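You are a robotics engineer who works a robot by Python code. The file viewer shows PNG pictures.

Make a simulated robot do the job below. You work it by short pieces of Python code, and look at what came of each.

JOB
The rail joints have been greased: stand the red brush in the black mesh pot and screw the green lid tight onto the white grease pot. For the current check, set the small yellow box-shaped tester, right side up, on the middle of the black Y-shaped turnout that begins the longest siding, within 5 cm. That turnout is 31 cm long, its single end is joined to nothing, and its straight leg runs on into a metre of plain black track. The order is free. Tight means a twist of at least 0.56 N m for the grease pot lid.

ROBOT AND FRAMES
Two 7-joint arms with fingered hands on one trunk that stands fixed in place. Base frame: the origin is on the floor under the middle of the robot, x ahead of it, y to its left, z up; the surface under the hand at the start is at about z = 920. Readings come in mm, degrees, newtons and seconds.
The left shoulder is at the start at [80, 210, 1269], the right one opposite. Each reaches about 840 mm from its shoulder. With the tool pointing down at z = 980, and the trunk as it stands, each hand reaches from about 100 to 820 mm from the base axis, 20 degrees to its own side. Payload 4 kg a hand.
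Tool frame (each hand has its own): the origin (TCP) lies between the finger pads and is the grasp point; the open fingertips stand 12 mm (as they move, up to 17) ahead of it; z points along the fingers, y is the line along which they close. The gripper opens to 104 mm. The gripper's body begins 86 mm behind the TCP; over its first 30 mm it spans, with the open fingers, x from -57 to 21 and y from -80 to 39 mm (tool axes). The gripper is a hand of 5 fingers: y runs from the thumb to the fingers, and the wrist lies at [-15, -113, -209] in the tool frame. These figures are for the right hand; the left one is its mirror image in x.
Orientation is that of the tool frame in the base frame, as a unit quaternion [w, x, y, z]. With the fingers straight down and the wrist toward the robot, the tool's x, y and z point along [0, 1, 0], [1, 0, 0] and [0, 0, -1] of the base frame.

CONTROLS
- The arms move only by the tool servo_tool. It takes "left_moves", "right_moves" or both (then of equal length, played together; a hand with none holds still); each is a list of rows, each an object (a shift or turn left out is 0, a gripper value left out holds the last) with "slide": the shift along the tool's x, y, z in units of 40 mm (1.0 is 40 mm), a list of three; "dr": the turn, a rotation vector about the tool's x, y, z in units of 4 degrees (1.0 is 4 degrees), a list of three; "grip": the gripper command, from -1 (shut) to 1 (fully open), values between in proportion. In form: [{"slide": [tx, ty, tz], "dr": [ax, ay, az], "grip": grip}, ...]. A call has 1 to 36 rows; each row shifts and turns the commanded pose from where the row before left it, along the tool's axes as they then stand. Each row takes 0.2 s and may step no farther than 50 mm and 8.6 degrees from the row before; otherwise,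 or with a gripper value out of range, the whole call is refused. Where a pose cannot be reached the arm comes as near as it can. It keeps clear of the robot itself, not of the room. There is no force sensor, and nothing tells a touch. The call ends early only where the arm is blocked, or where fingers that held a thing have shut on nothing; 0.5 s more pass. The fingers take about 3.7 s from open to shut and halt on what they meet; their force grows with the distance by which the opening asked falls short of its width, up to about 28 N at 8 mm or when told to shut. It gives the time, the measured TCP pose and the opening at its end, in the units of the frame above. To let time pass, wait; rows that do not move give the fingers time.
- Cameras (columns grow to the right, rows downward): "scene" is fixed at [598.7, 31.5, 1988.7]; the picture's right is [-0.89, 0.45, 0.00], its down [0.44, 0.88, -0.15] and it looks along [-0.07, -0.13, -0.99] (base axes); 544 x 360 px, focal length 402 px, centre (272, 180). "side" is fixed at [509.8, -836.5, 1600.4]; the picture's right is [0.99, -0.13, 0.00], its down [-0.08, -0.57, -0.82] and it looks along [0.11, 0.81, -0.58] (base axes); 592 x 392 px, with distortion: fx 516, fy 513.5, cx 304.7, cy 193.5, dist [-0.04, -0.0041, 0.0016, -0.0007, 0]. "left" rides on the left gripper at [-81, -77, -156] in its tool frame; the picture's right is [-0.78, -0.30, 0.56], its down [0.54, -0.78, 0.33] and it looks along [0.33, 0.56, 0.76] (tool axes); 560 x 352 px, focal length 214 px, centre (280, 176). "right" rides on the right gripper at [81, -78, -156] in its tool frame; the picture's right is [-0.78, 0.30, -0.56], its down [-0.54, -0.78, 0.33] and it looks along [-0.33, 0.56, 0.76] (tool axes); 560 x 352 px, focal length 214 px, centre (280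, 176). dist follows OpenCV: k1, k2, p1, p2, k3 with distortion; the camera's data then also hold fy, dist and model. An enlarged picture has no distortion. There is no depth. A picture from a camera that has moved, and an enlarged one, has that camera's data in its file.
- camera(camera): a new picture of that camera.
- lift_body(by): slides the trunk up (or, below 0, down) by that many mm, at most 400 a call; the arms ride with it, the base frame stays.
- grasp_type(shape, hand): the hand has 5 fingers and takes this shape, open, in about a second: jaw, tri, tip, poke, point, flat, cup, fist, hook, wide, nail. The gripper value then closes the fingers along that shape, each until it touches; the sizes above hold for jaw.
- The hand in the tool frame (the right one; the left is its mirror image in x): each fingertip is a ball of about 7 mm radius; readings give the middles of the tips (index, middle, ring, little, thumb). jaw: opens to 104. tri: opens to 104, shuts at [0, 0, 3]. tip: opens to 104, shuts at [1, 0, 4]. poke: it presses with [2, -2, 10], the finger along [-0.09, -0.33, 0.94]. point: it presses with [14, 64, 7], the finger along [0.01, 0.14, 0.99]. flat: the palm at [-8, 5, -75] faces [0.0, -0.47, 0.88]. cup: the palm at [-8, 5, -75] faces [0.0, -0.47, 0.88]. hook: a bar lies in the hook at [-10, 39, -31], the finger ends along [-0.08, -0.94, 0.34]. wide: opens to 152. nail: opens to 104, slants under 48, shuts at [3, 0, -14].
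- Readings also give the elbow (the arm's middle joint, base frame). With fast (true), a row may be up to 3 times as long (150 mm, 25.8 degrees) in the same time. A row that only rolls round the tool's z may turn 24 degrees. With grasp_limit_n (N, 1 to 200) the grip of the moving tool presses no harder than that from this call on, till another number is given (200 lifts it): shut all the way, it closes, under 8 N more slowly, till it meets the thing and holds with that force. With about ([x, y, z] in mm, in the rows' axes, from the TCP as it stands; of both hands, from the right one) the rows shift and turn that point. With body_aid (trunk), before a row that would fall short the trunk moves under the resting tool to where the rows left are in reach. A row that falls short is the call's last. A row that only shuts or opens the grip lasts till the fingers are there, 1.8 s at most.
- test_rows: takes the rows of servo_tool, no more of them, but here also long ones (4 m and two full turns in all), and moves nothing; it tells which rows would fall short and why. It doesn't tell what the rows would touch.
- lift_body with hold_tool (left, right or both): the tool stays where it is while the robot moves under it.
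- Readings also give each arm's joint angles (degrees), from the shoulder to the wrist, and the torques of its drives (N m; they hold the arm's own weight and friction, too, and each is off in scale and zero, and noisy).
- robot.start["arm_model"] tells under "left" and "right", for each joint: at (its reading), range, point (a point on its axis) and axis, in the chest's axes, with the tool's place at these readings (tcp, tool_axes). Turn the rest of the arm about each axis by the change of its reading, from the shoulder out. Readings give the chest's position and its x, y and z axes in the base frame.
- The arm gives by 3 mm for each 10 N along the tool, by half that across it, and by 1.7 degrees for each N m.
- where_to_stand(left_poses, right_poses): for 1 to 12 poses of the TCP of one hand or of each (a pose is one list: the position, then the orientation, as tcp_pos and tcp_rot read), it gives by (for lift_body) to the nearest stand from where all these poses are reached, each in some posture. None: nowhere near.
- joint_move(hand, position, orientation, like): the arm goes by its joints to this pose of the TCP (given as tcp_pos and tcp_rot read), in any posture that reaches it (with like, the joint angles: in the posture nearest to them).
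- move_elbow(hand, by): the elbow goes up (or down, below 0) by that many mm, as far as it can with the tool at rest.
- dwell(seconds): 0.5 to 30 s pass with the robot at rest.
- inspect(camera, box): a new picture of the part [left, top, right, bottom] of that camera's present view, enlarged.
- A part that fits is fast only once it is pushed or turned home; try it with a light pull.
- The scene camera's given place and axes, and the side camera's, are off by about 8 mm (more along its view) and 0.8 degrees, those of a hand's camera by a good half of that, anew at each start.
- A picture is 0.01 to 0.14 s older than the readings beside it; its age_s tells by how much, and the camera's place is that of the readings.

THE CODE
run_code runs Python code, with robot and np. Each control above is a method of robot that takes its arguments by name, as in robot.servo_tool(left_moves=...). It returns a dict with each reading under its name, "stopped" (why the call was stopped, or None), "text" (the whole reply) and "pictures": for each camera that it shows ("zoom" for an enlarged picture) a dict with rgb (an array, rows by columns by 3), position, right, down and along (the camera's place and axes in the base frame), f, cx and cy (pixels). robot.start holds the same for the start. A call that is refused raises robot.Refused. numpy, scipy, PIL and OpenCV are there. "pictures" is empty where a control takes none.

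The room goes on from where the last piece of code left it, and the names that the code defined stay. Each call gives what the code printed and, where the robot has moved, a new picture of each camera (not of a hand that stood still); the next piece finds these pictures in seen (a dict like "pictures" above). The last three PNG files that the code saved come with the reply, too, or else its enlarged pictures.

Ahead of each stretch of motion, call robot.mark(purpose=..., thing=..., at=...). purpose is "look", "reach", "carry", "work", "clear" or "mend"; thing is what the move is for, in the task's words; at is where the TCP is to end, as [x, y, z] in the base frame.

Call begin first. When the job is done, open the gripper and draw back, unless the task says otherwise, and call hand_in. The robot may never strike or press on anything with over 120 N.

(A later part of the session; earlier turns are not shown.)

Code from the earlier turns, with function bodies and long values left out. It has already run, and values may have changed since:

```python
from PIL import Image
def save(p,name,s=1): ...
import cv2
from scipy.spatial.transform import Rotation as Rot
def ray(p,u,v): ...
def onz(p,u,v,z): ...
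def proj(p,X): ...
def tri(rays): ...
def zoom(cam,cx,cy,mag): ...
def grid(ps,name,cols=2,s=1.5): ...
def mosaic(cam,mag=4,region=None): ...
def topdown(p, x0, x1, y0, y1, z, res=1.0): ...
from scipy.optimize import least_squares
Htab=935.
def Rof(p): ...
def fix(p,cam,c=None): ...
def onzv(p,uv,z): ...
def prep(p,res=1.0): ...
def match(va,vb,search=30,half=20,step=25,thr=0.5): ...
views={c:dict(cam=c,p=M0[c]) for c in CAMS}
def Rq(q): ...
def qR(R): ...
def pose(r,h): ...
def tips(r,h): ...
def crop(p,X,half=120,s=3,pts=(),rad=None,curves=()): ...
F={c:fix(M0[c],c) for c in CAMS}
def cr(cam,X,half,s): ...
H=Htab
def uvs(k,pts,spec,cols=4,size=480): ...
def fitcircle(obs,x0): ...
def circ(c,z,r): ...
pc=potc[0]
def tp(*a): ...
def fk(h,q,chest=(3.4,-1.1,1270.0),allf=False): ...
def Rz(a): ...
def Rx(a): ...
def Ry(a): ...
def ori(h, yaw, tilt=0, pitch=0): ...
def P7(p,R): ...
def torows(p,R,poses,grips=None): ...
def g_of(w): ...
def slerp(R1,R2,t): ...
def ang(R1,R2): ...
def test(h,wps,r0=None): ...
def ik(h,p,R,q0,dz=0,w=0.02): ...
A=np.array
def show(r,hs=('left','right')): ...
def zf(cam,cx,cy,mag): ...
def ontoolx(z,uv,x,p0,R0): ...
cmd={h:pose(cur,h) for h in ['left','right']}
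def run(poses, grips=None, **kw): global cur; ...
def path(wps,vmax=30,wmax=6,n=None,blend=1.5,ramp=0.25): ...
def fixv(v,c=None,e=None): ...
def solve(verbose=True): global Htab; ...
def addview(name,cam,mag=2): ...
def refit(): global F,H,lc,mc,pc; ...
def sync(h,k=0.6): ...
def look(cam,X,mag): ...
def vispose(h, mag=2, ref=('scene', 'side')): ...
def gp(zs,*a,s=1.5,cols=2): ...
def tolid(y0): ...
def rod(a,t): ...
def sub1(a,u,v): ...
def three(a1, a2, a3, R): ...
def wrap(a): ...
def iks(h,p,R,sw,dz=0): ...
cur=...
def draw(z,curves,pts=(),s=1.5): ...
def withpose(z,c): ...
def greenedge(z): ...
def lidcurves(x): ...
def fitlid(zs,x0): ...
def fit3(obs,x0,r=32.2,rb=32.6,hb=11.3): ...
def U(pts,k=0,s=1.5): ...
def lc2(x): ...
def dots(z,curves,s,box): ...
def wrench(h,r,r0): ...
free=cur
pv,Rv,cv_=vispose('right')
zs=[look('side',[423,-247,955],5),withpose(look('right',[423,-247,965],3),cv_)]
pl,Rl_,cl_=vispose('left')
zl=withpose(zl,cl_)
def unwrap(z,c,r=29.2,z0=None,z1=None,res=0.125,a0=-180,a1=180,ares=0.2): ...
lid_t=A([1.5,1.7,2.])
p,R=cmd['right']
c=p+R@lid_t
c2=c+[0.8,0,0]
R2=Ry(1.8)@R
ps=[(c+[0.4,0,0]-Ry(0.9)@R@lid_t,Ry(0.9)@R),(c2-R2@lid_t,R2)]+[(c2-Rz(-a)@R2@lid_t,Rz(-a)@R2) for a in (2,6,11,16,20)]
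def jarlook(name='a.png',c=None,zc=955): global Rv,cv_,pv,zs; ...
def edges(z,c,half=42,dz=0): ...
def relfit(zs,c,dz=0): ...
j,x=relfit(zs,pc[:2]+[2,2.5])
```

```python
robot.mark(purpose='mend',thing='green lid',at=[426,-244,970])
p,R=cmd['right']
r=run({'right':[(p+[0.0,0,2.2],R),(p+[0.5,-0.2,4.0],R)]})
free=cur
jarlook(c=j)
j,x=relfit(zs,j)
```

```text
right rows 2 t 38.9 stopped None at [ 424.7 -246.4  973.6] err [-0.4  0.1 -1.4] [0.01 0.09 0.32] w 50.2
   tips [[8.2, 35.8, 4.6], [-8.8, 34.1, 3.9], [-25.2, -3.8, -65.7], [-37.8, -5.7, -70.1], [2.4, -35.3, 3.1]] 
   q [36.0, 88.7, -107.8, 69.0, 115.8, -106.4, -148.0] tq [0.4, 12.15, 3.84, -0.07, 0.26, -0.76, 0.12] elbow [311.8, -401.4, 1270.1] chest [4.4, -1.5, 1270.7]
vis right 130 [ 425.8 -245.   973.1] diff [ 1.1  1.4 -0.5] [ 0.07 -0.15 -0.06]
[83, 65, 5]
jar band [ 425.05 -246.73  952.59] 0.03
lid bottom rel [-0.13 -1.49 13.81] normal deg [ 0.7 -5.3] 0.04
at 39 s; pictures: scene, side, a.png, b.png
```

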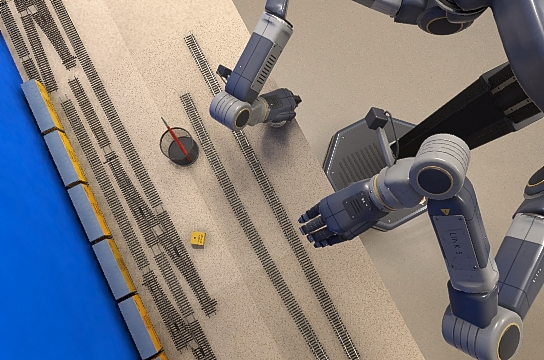

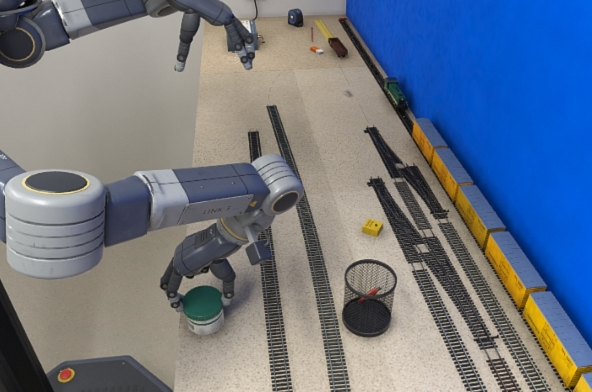

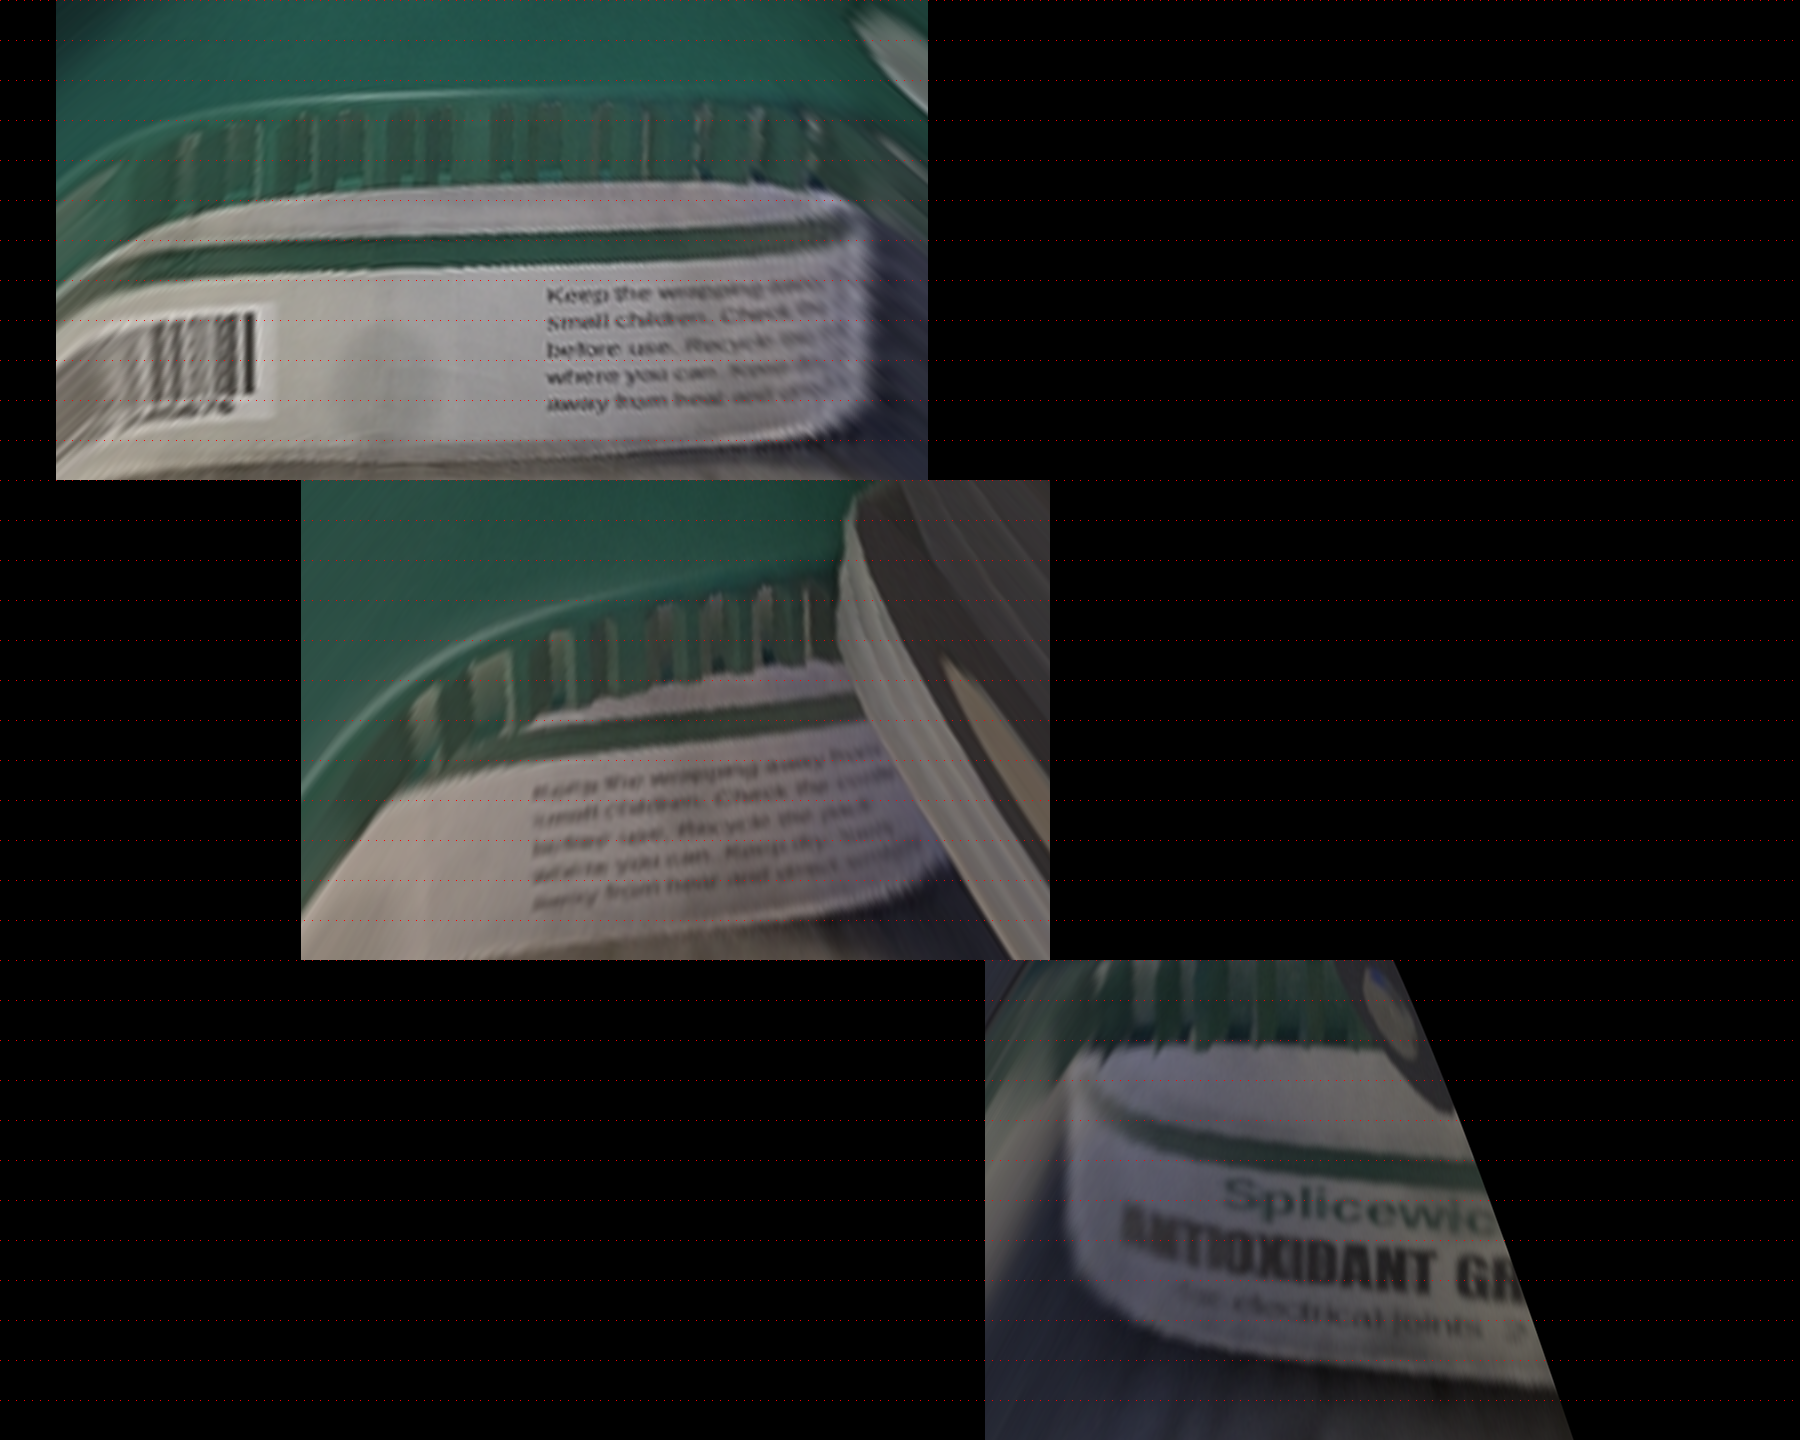

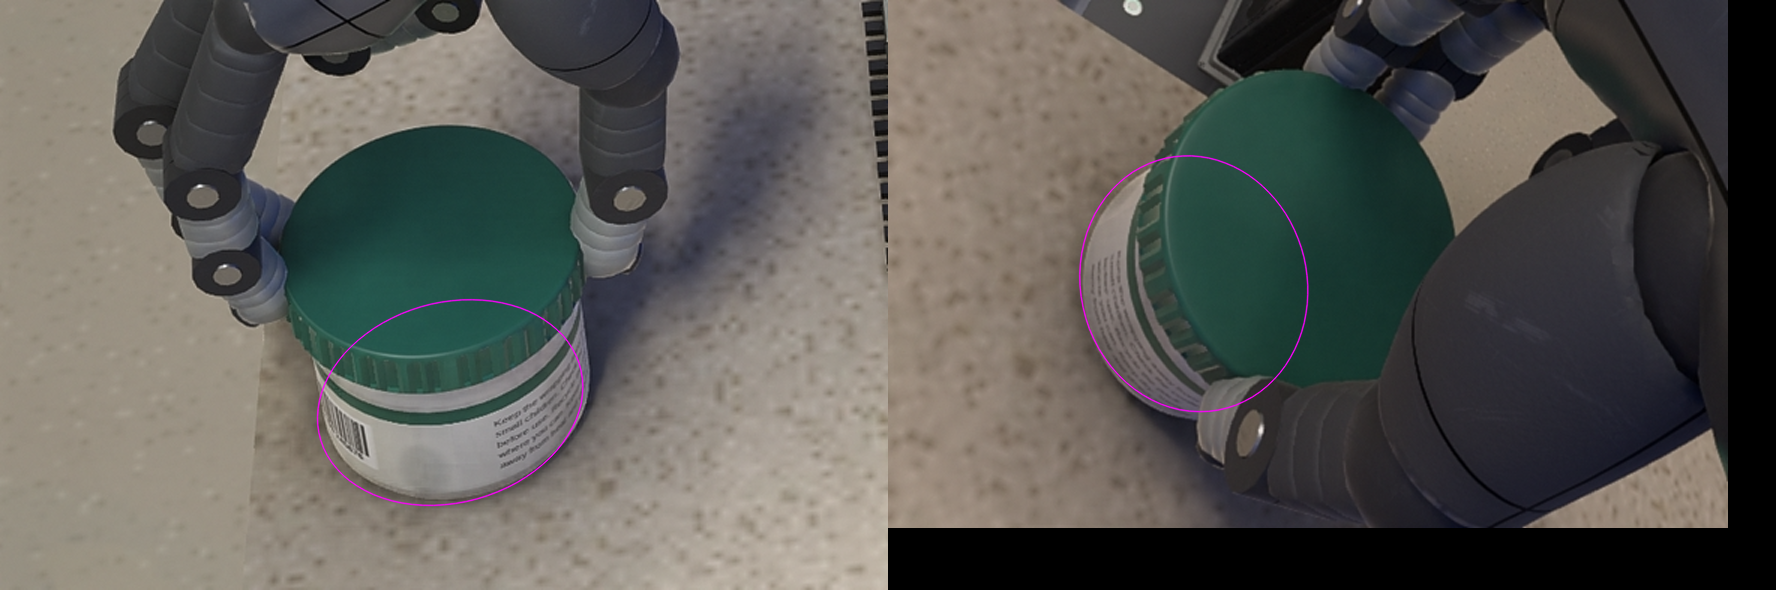

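```python
p0s,R0s=pose(robot.start,'right')
CT={'right':A([81,-78,-156.]),'left':A([-81,-77,-156.])}
def vispose(h,mag=2,ref=('scene','side')):
    v=dict(cam=h,p=mosaic(h,mag)); X=[];uv=[]
    for o in ref:
        m=match(views[o],v,search=8,half=14,step=14)
        if len(m): X.append(onzv(F[o],m[:,:2],Htab)); uv.append(m[:,2:4])
    p,R=pose(cur,h); a=fix(v['p'],h)
    if sum(len(x) for x in X)<12:
        print('vis',h,'too few'); return p,R,a
    X=np.vstack(X);uv=np.vstack(uv)
    s=least_squares(lambda e:np.r_[(onzv(fixv(v,None,e),uv,Htab)-X)[:,:2].ravel()/0.1,e/A([2,2,2,.3,.3,.3])],np.zeros(6),loss='soft_l1')
    b=fixv(v,None,s.x); dR=Rof(b)@Rof(a).T
    p2=b['position']+dR@(v['p']['position']-R@CT[h]-a['position'])
    print('vis',h,len(X),np.round(p2,1),'diff',np.round(p2-p,1),np.round(np.degrees(Rot.from_matrix(dR).as_rotvec()),2))
    return p2,dR@R,b
def jarlook(name='a.png',c=None,zc=955):
    global pv,Rv,cv_,zs,cl_
    c=pc if c is None else c
    pv,Rv,cv_=vispose('right'); cl_=vispose('left')[2]
    zs=[look('side',[423,-247,zc],5),withpose(zf('right',268,218,3),cv_),withpose(look('left',[423,-230,950],6),cl_)]
    Image.fromarray(np.vstack([unwrap(z,c,z0=H+12) for z in zs])).save(name)
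    grid([draw(z,[]) for z in zs[:2]],'b.png',2,1)
p,R=cmd['right']
r=run({'right':[(p+[0.1,1.0,0],R),(p+[0.2,2.0,0],R),(p+[0.3,3.0,0],R)]})
wrench('right',cur,free)
jarlook(c=j+[0,1,0])
j,x=relfit(zs,j)
```

```text
right rows 3 t 39.9 stopped None at [ 425.5 -244.5  974.3] err [ 0.1 -1.  -0.7] [-0.15  0.25  0.16] w 49.5
   tips [[8.2, 35.8, 4.6], [-8.8, 34.1, 3.9], [-25.2, -3.8, -65.7], [-37.8, -5.7, -70.1], [2.4, -35.3, 3.1]] 
   q [35.3, 89.7, -108.9, 68.9, 117.3, -105.8, -148.0] tq [0.72, 12.83, 4.53, 0.42, 0.37, -0.85, 0.09] elbow [314.5, -397.0, 1273.0] chest [4.4, -0.4, 1270.4]
  wrench on right F [ 0.8 -0.  -2.2] M [-0.08  0.28 -0.01]
vis right 130 [ 425.1 -244.   974.2] diff [-0.4  0.5 -0.1] [-0.08 -0.13  0.09]
vis left 844 [ 467.7   41.9 1256. ] diff [0.5 0.8 0.8] [ 0.09 -0.1  -0.01]
[84, 84, 18]
jar band [ 425.13 -246.48  952.4 ] 0.03
lid bottom rel [-0.01  0.55 13.75] normal deg [ 2.4 -1.5] 0.05
at 40 s; pictures: scene, side, a.png, b.png
```

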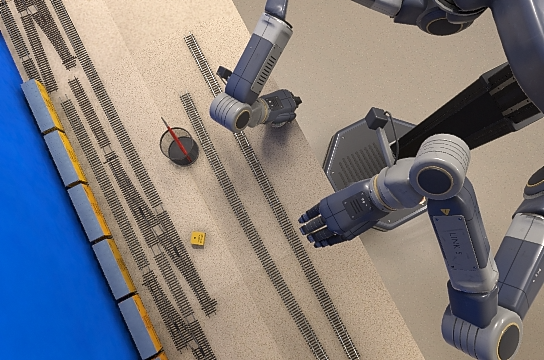

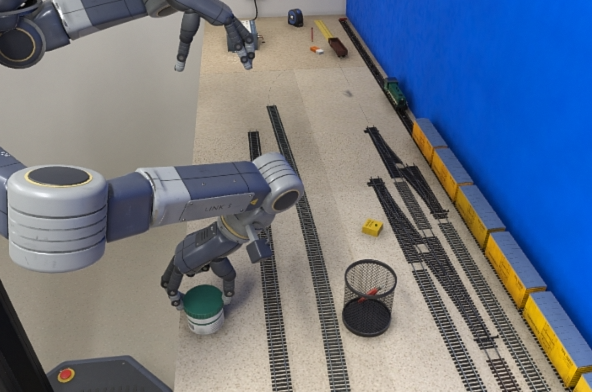

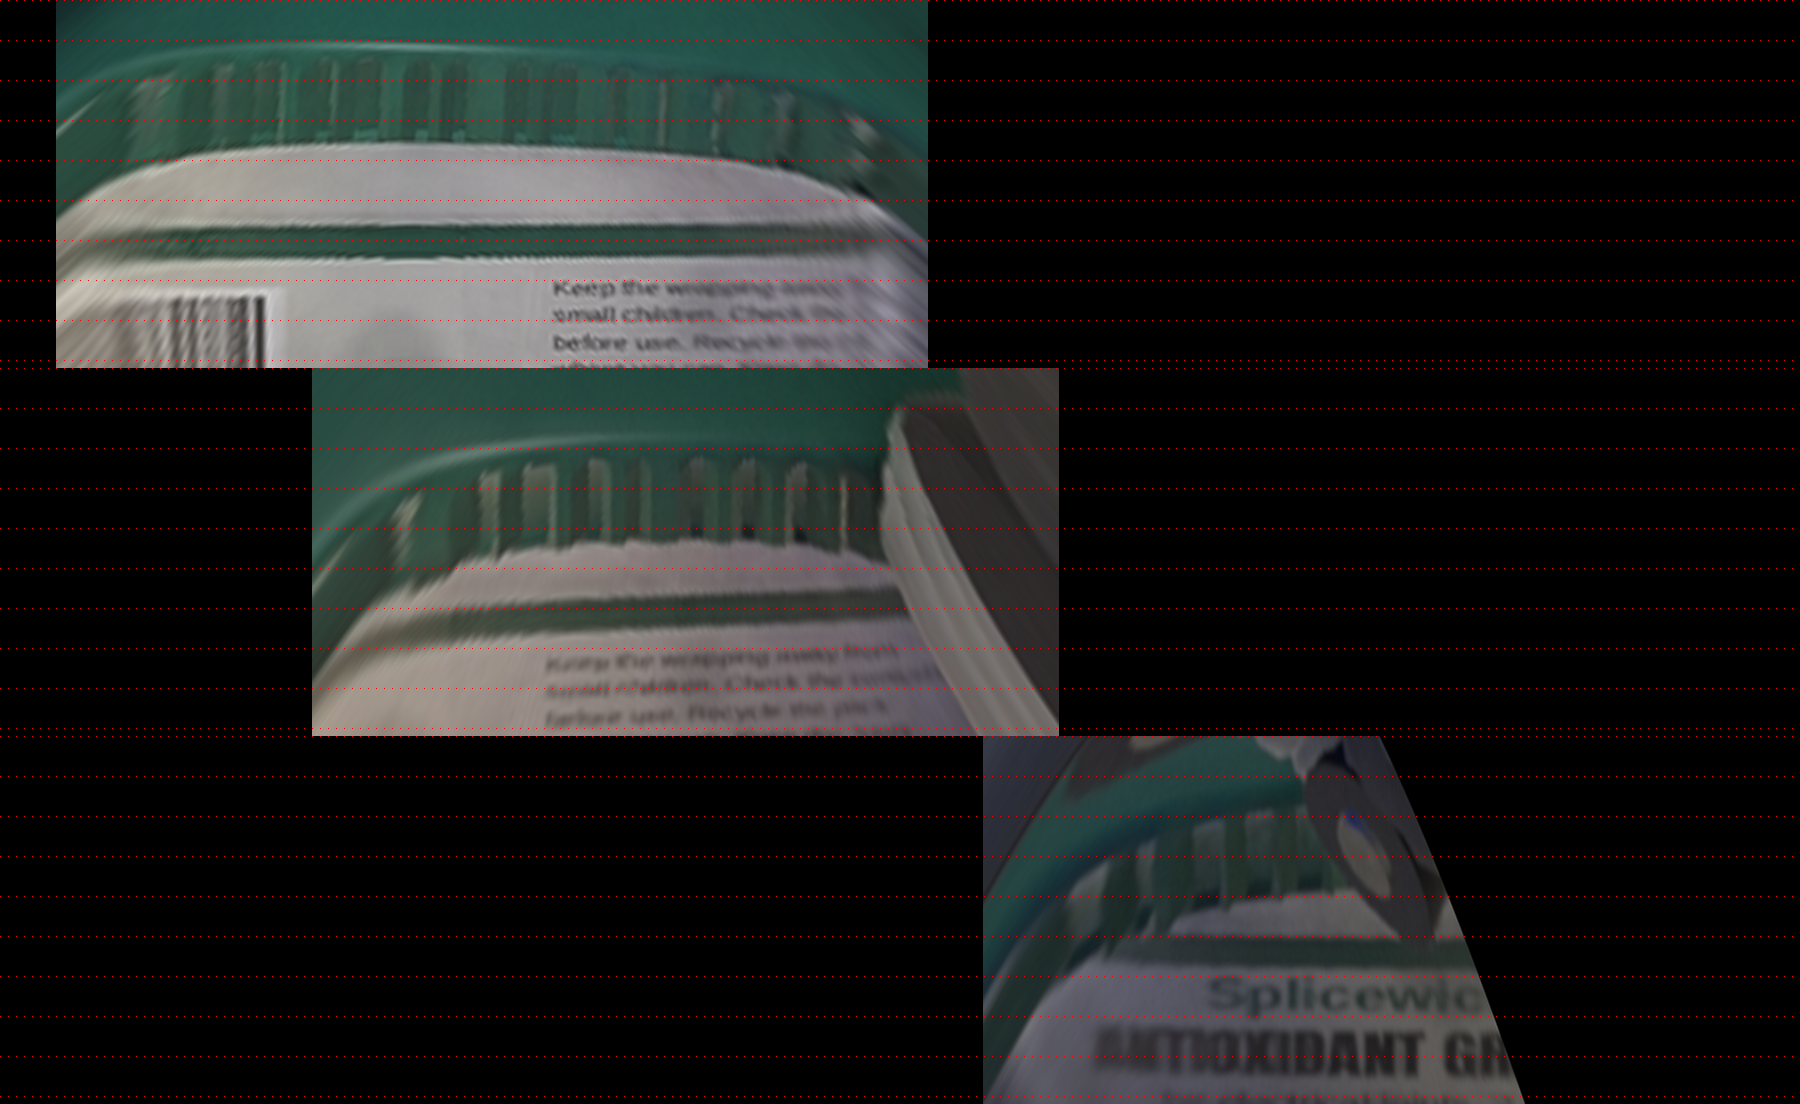

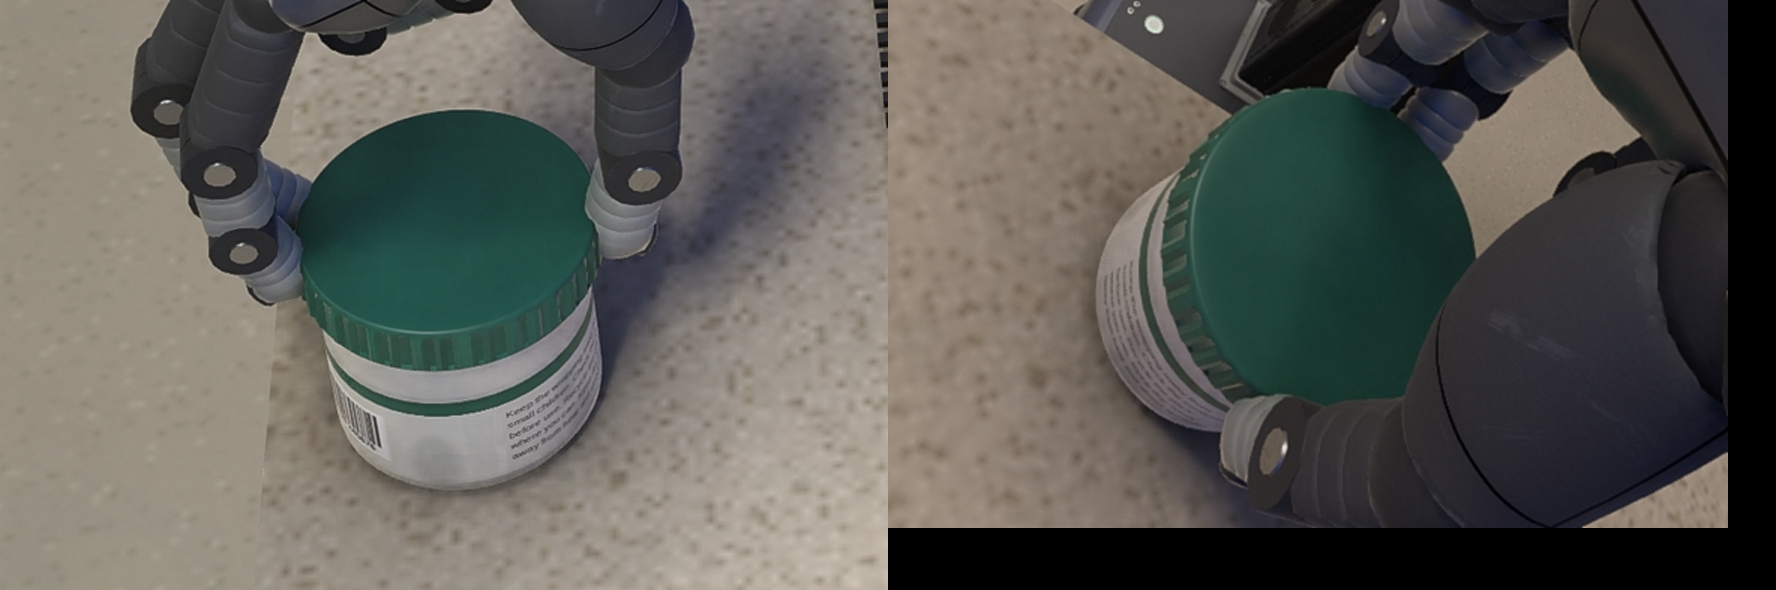

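```python
free=cur
p,R=cmd['right']; c=p+R@lid_t; R2=Ry(-1.2)@R
r=run({'right':[(c+[0.1,-0.3,-dz]-R2@lid_t,R2) for dz in (1.2,2.6,4.2)]})
wrench('right',cur,free)
jarlook(c=j)
j,x=relfit(zs,j)
```

```text
right rows 3 t 40.8 stopped None at [ 425.3 -244.3  970.1] err [-0.2 -0.5 -0.7] [0.17 0.15 0.23] w 49.0
   tips [[8.2, 35.8, 4.6], [-8.8, 34.1, 3.9], [-25.2, -3.8, -65.7], [-37.8, -5.7, -70.1], [0.9, -35.7, 3.5]] 
   q [36.1, 89.4, -108.8, 70.0, 116.4, -104.3, -147.8] tq [0.08, 12.73, 4.57, -0.11, 0.47, -0.6, -0.05] elbow [310.6, -400.6, 1273.9] chest [4.2, -0.5, 1270.4]
  wrench on right F [-1.9 -0.8  0.6] M [-0.06 -0.28 -0.06]
vis right 129 [ 425.4 -243.8  969.9] diff [ 0.1  0.5 -0.2] [ 0.03 -0.1   0.04]
vis left 842 [ 467.6   41.7 1255.9] diff [0.4 0.8 0.8] [ 0.09 -0.1  -0.01]
[84, 72, 23]
jar band [ 425.18 -246.19  952.57] 0.04
lid bottom rel [0.59 0.56 9.55] normal deg [-0.2 -2.3] 0.04
at 41 s; pictures: scene, right, side, a.png, b.png
```

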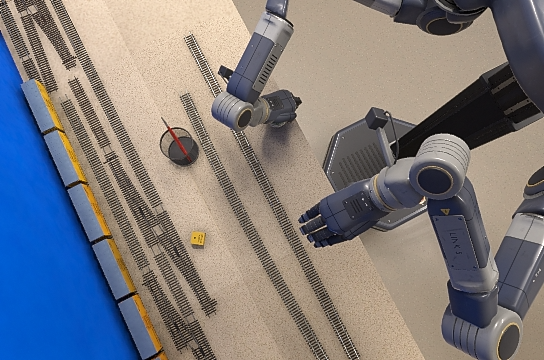

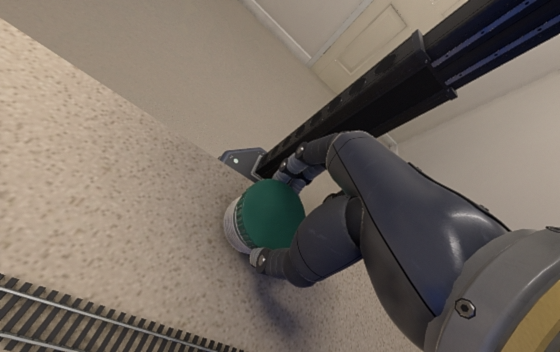

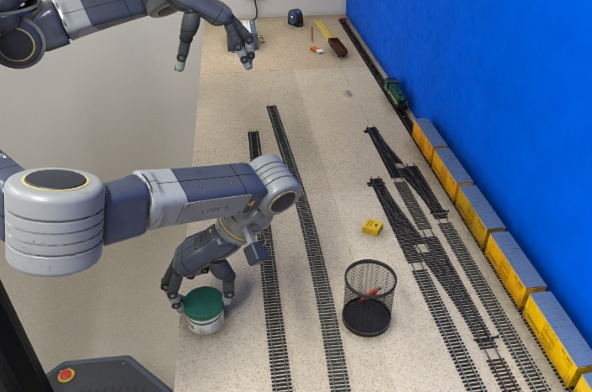

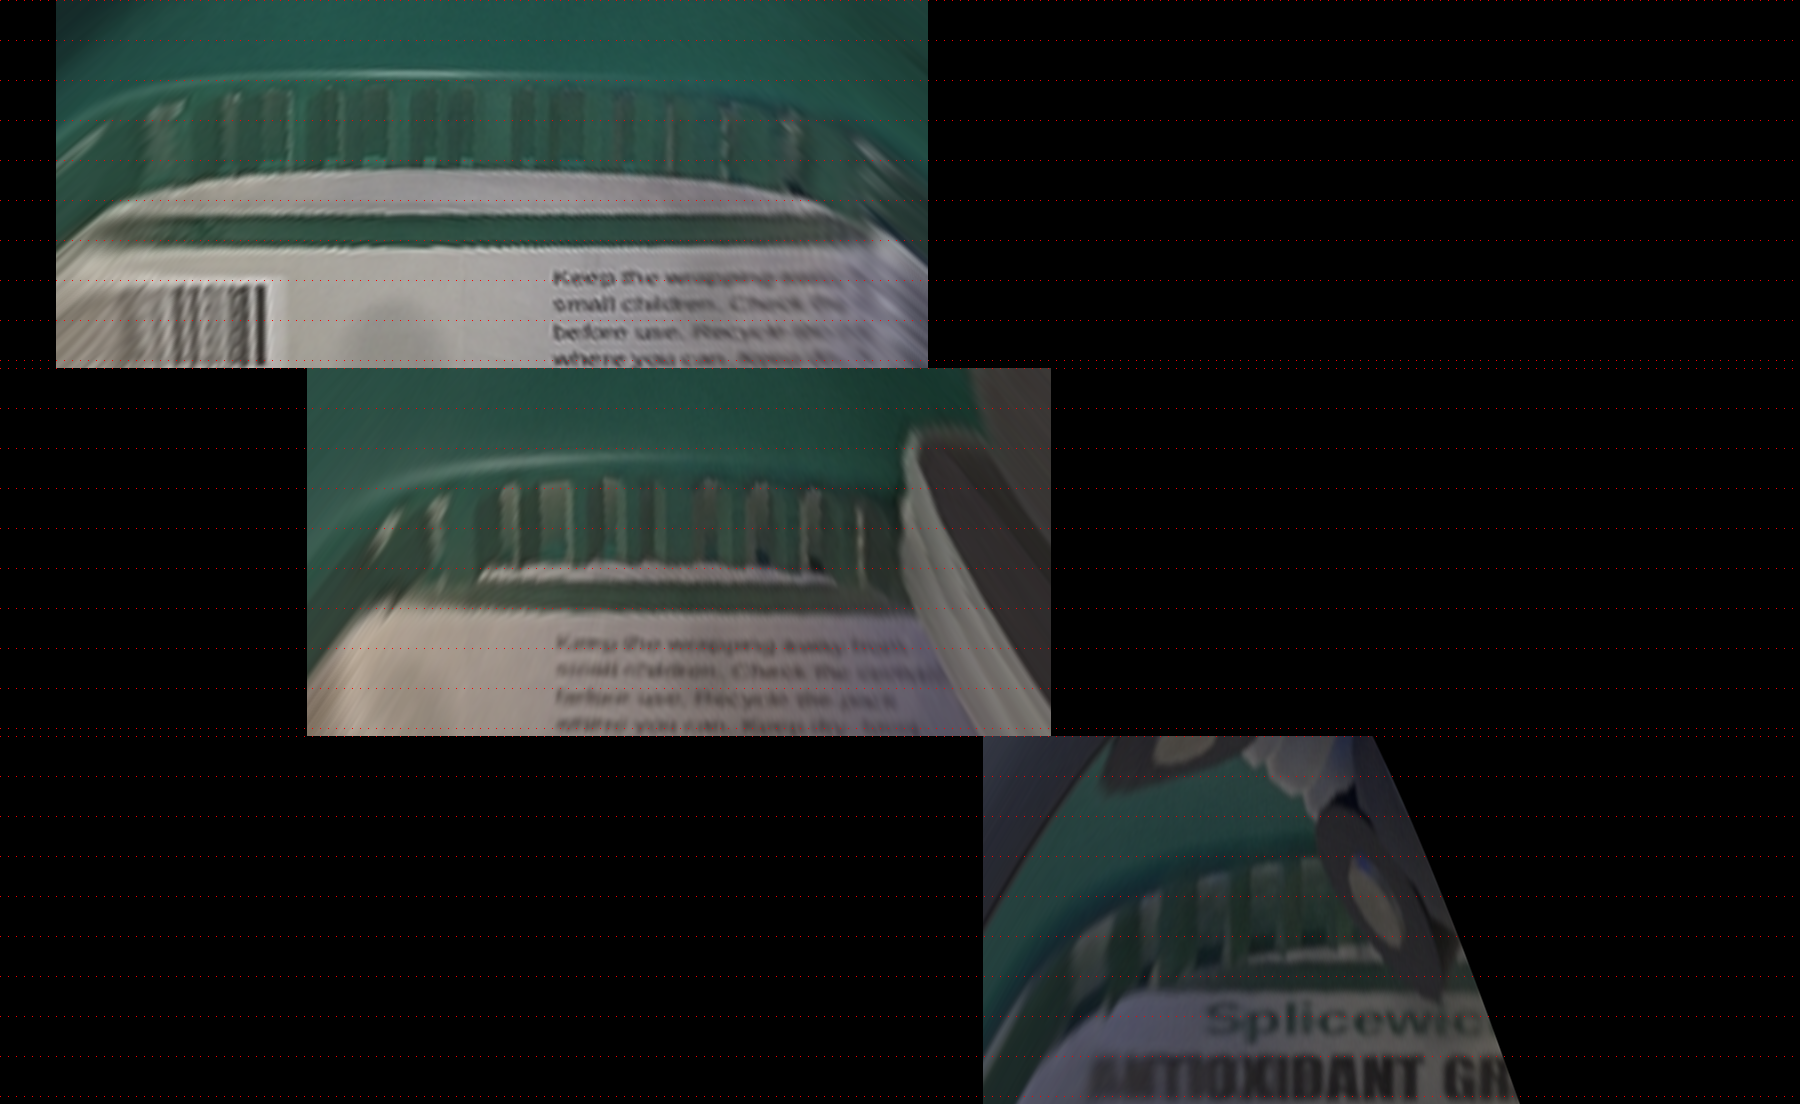

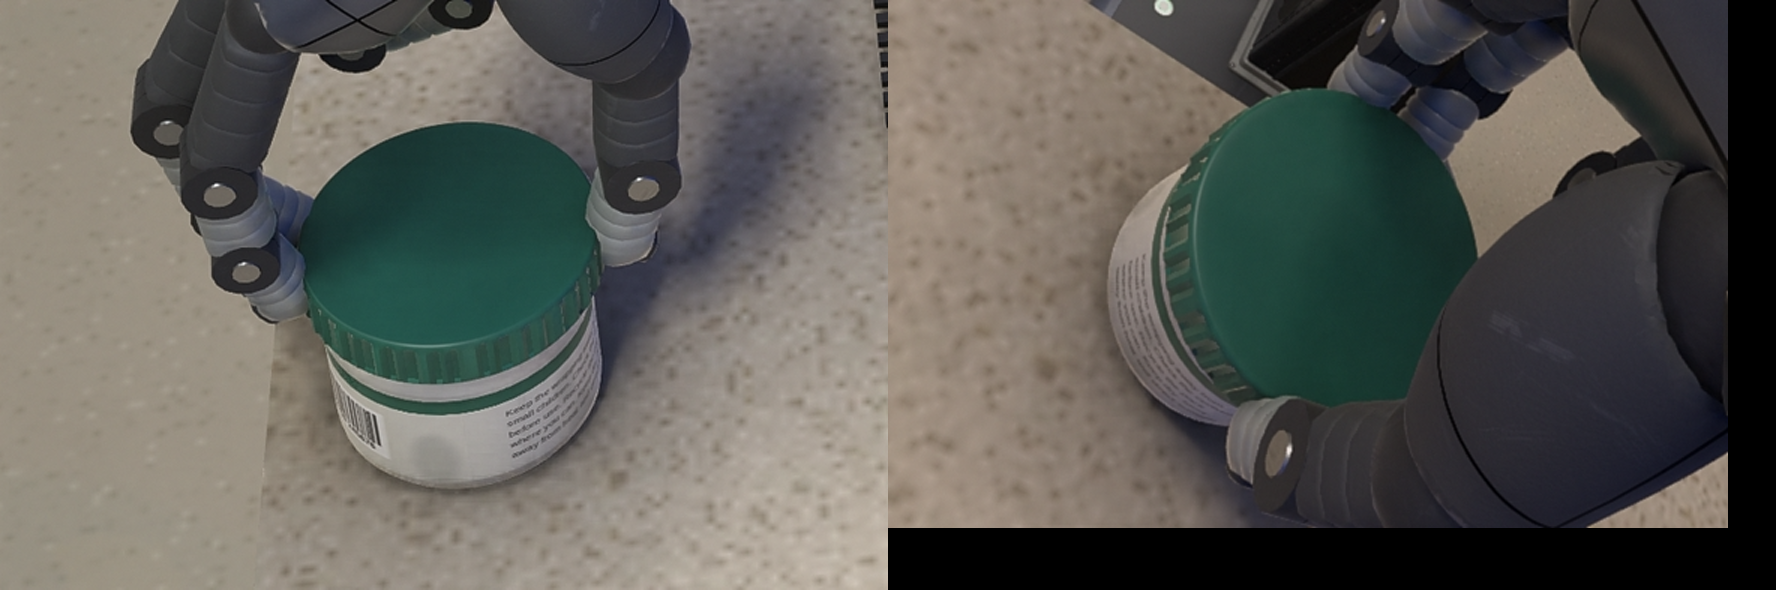

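```python
robot.mark(purpose='work',thing='green lid',at=[425,-245,963])
p,R=cmd['right']; c=p+R@lid_t; R2=Rx(-0.8)@R
r=run({'right':[(c+[-0.2,-0.2,-dz]-R2@lid_t,R2) for dz in (1.5,3,4.3)]})
wrench('right',cur,free)
jarlook(c=j)
j,x=relfit(zs,j)
```

```text
right rows 3 t 41.7 stopped None at [ 424.2 -244.9  966. ] err [-1.1 -0.9 -0.5] [-0.24 -0.25  0.08] w 48.6
   tips [[9.3, 34.6, 3.9], [-8.8, 34.1, 3.9], [-25.2, -3.8, -65.7], [-37.8, -5.7, -70.1], [0.5, -36.1, 2.7]] 
   q [35.7, 89.2, -109.1, 70.3, 115.6, -103.9, -146.8] tq [0.03, 11.02, 4.06, 0.64, 0.48, -0.46, 0.0] elbow [313.3, -397.9, 1271.7] chest [3.9, -0.3, 1270.6]
  wrench on right F [ 0.3 -1.5  4.2] M [ 0.09 -0.14 -0.07]
vis right 124 [ 425.3 -244.3  966.7] diff [1.1 0.6 0.7] [-0.04 -0.02  0.07]
vis left 839 [ 467.2   42.  1256. ] diff [0.4 0.9 0.7] [ 0.09 -0.1  -0.01]
[84, 0, 12]
jar band [ 425.2  -244.55  951.05] 0.03
lid bottom rel [ 1.27 -1.48  8.54] normal deg [-2.6 -0.8] 0.03
at 42 s; pictures: scene, right, side, a.png, b.png
```

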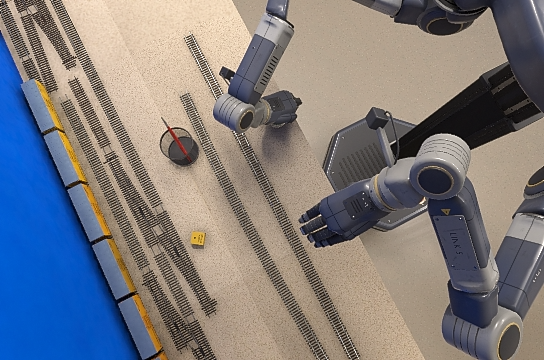

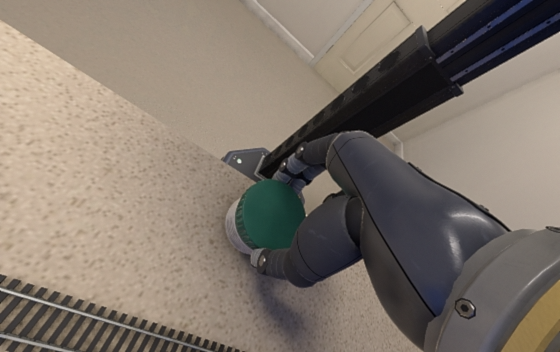

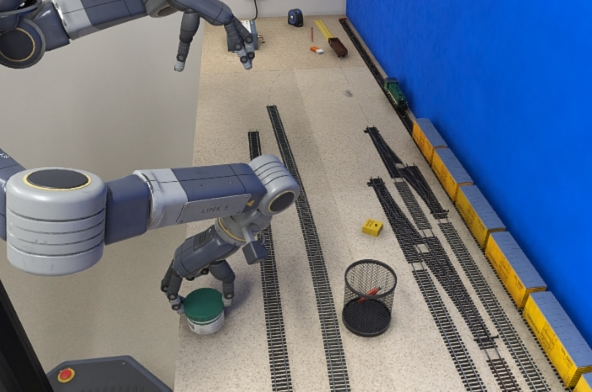

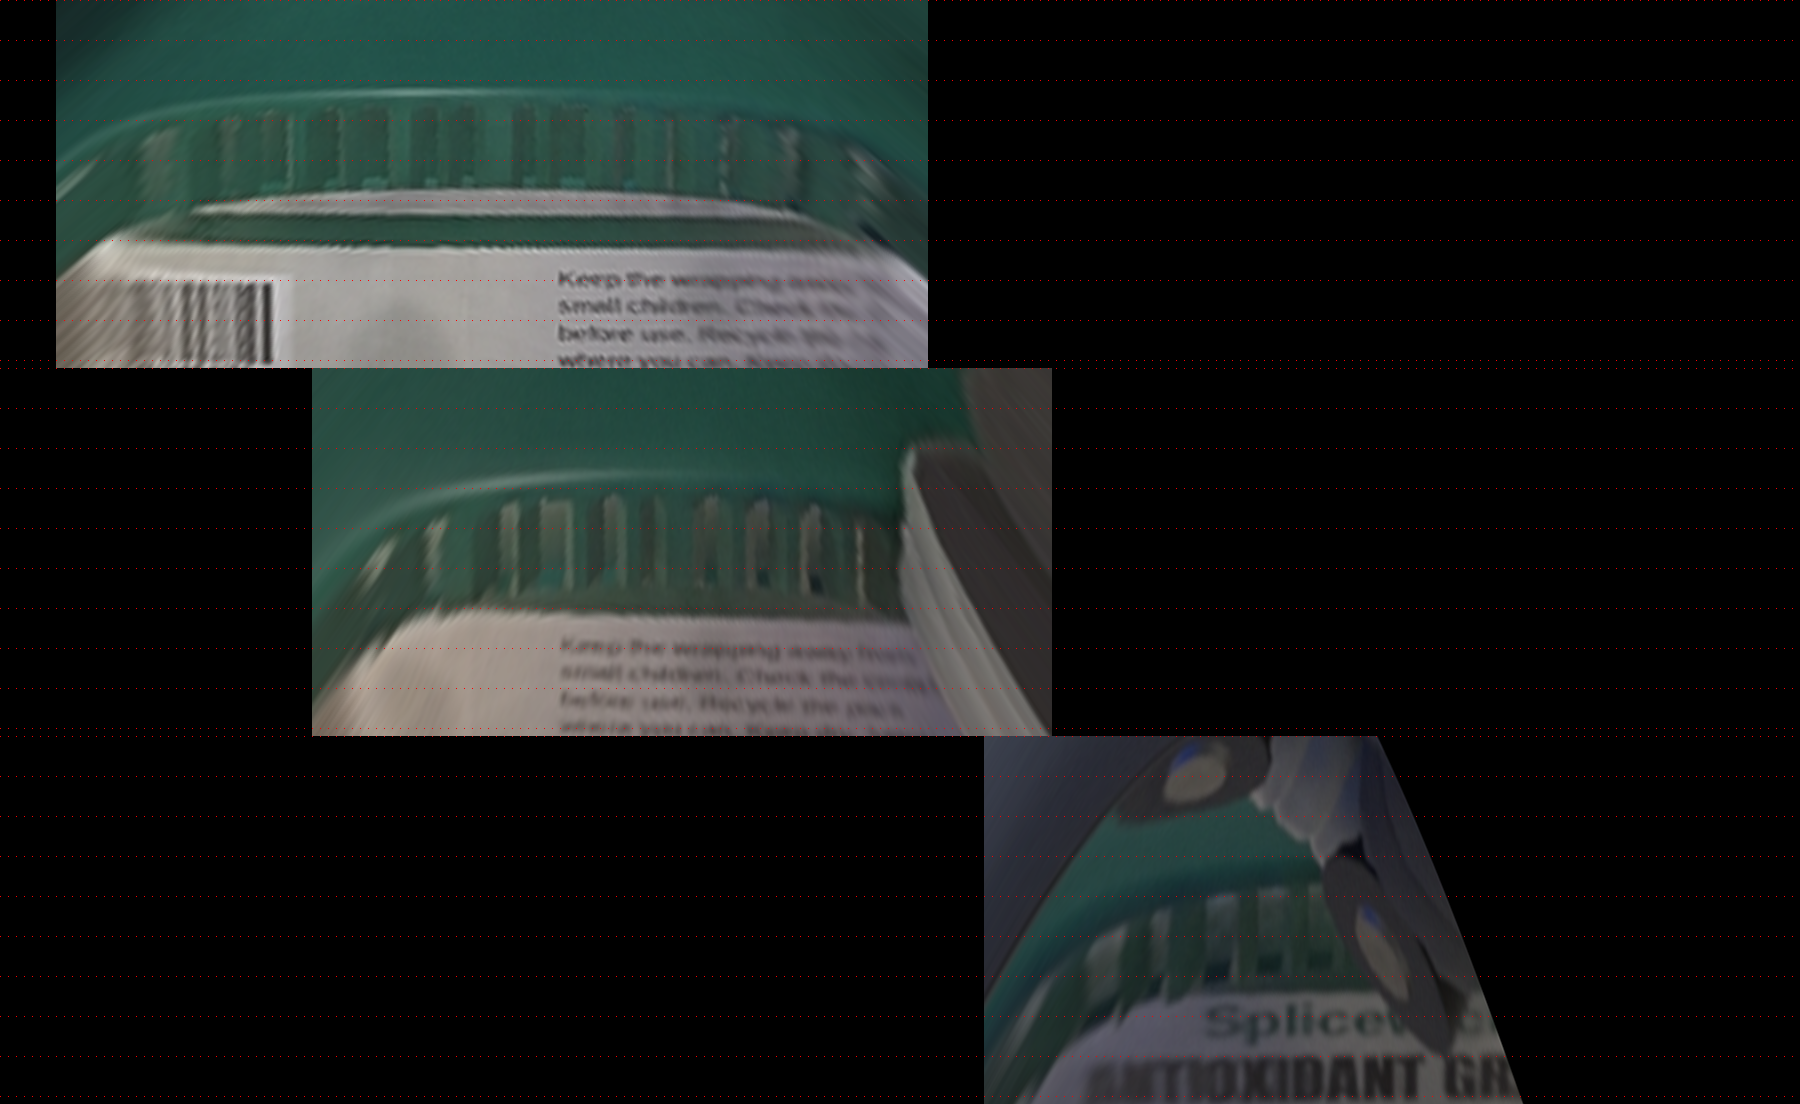

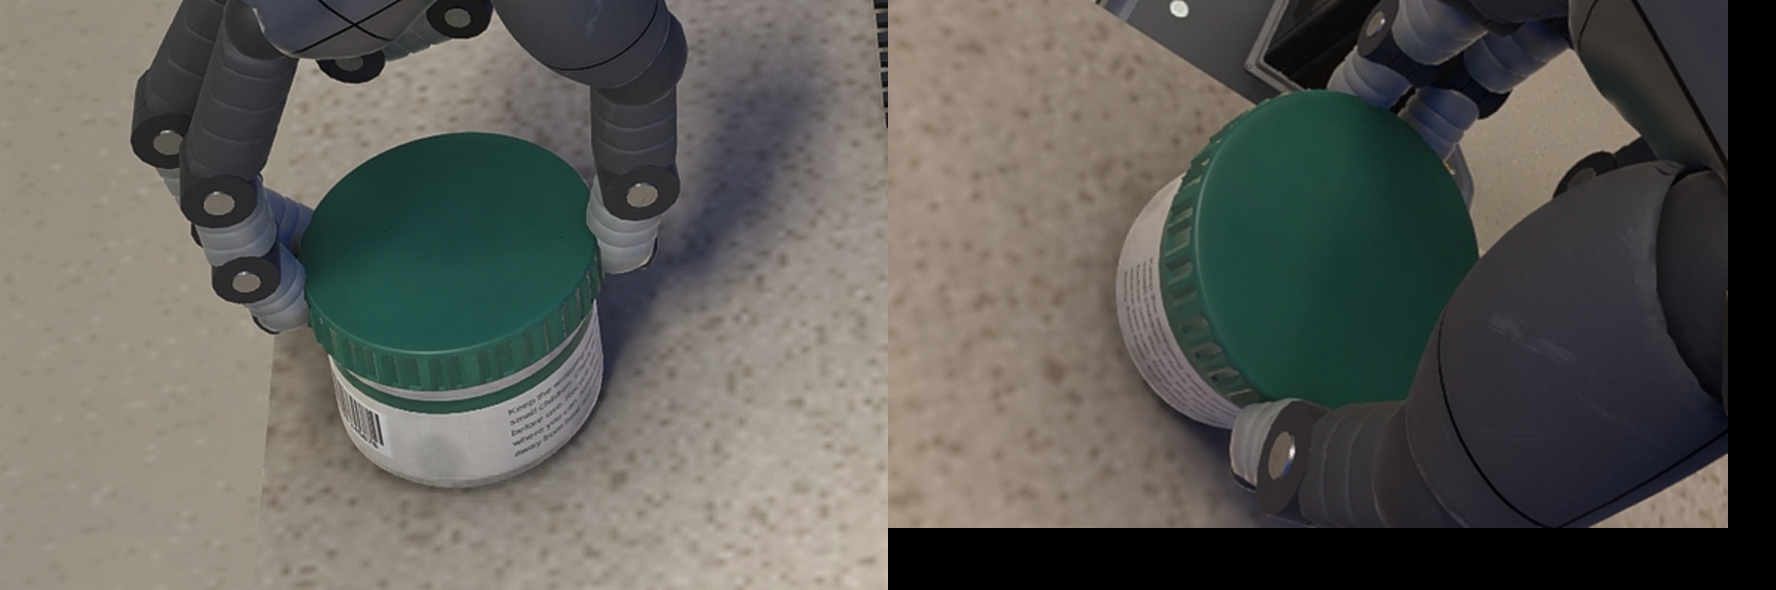

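```python
j=A([425.4,-246.1,952.5])
lid_t=A([1.6,0.2,2.])
def turn(total,dz,step=7,shift=(0,0),level=0.0):
    p,R=cmd['right']; c=p+R@lid_t
    n=max(2,int(np.ceil(abs(total)/step))+1)
    v=np.ones(n); v[0]=v[-1]=0.5; s=np.cumsum(v)/v.sum()
    ax=np.cross(R[:,2],[0,0,-1.])*level
    out=[]
    for t in s:
        R2=Rz(-total*t)@Rot.from_rotvec(ax*t).as_matrix()@R
        out.append((c+A([shift[0],shift[1],-dz])*t-R2@lid_t,R2))
    return out
print(np.round(cmd['right'][1],3))
ps=turn(15,1.0,5)
r=run({'right':ps})
wrench('right',cur,free)
jarlook(c=j)
```

```text
[[ 0.    -1.    -0.017]
 [-1.     0.    -0.011]
 [ 0.011  0.017 -1.   ]]
right rows 4 t 42.7 stopped None at [ 424.7 -244.6  966. ] err [-1.  -0.5  0.5] [-0.07 -0.15  0.46] w 48.5
   tips [[9.3, 34.6, 3.9], [-8.8, 34.1, 3.9], [-25.2, -3.8, -65.7], [-37.8, -5.7, -70.1], [-1.2, -35.8, 3.2]] 
   q [39.1, 89.0, -108.3, 69.4, 120.9, -100.8, -137.2] tq [0.08, 11.33, 4.49, 1.03, 0.39, -0.11, 0.07] elbow [297.8, -414.3, 1269.1] chest [3.6, -0.5, 1266.3]
  wrench on right F [ 0.3 -2.3  4.1] M [0.15 0.19 0.03]
vis right 115 [ 425.2 -243.7  966.8] diff [0.5 0.9 0.8] [-0.05 -0.01  0.3 ]
vis left 854 [ 467.3   41.7 1255.9] diff [0.5 0.6 0.7] [ 0.09 -0.11 -0.01]
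at 43 s; pictures: scene, right, side, a.png, b.png
```

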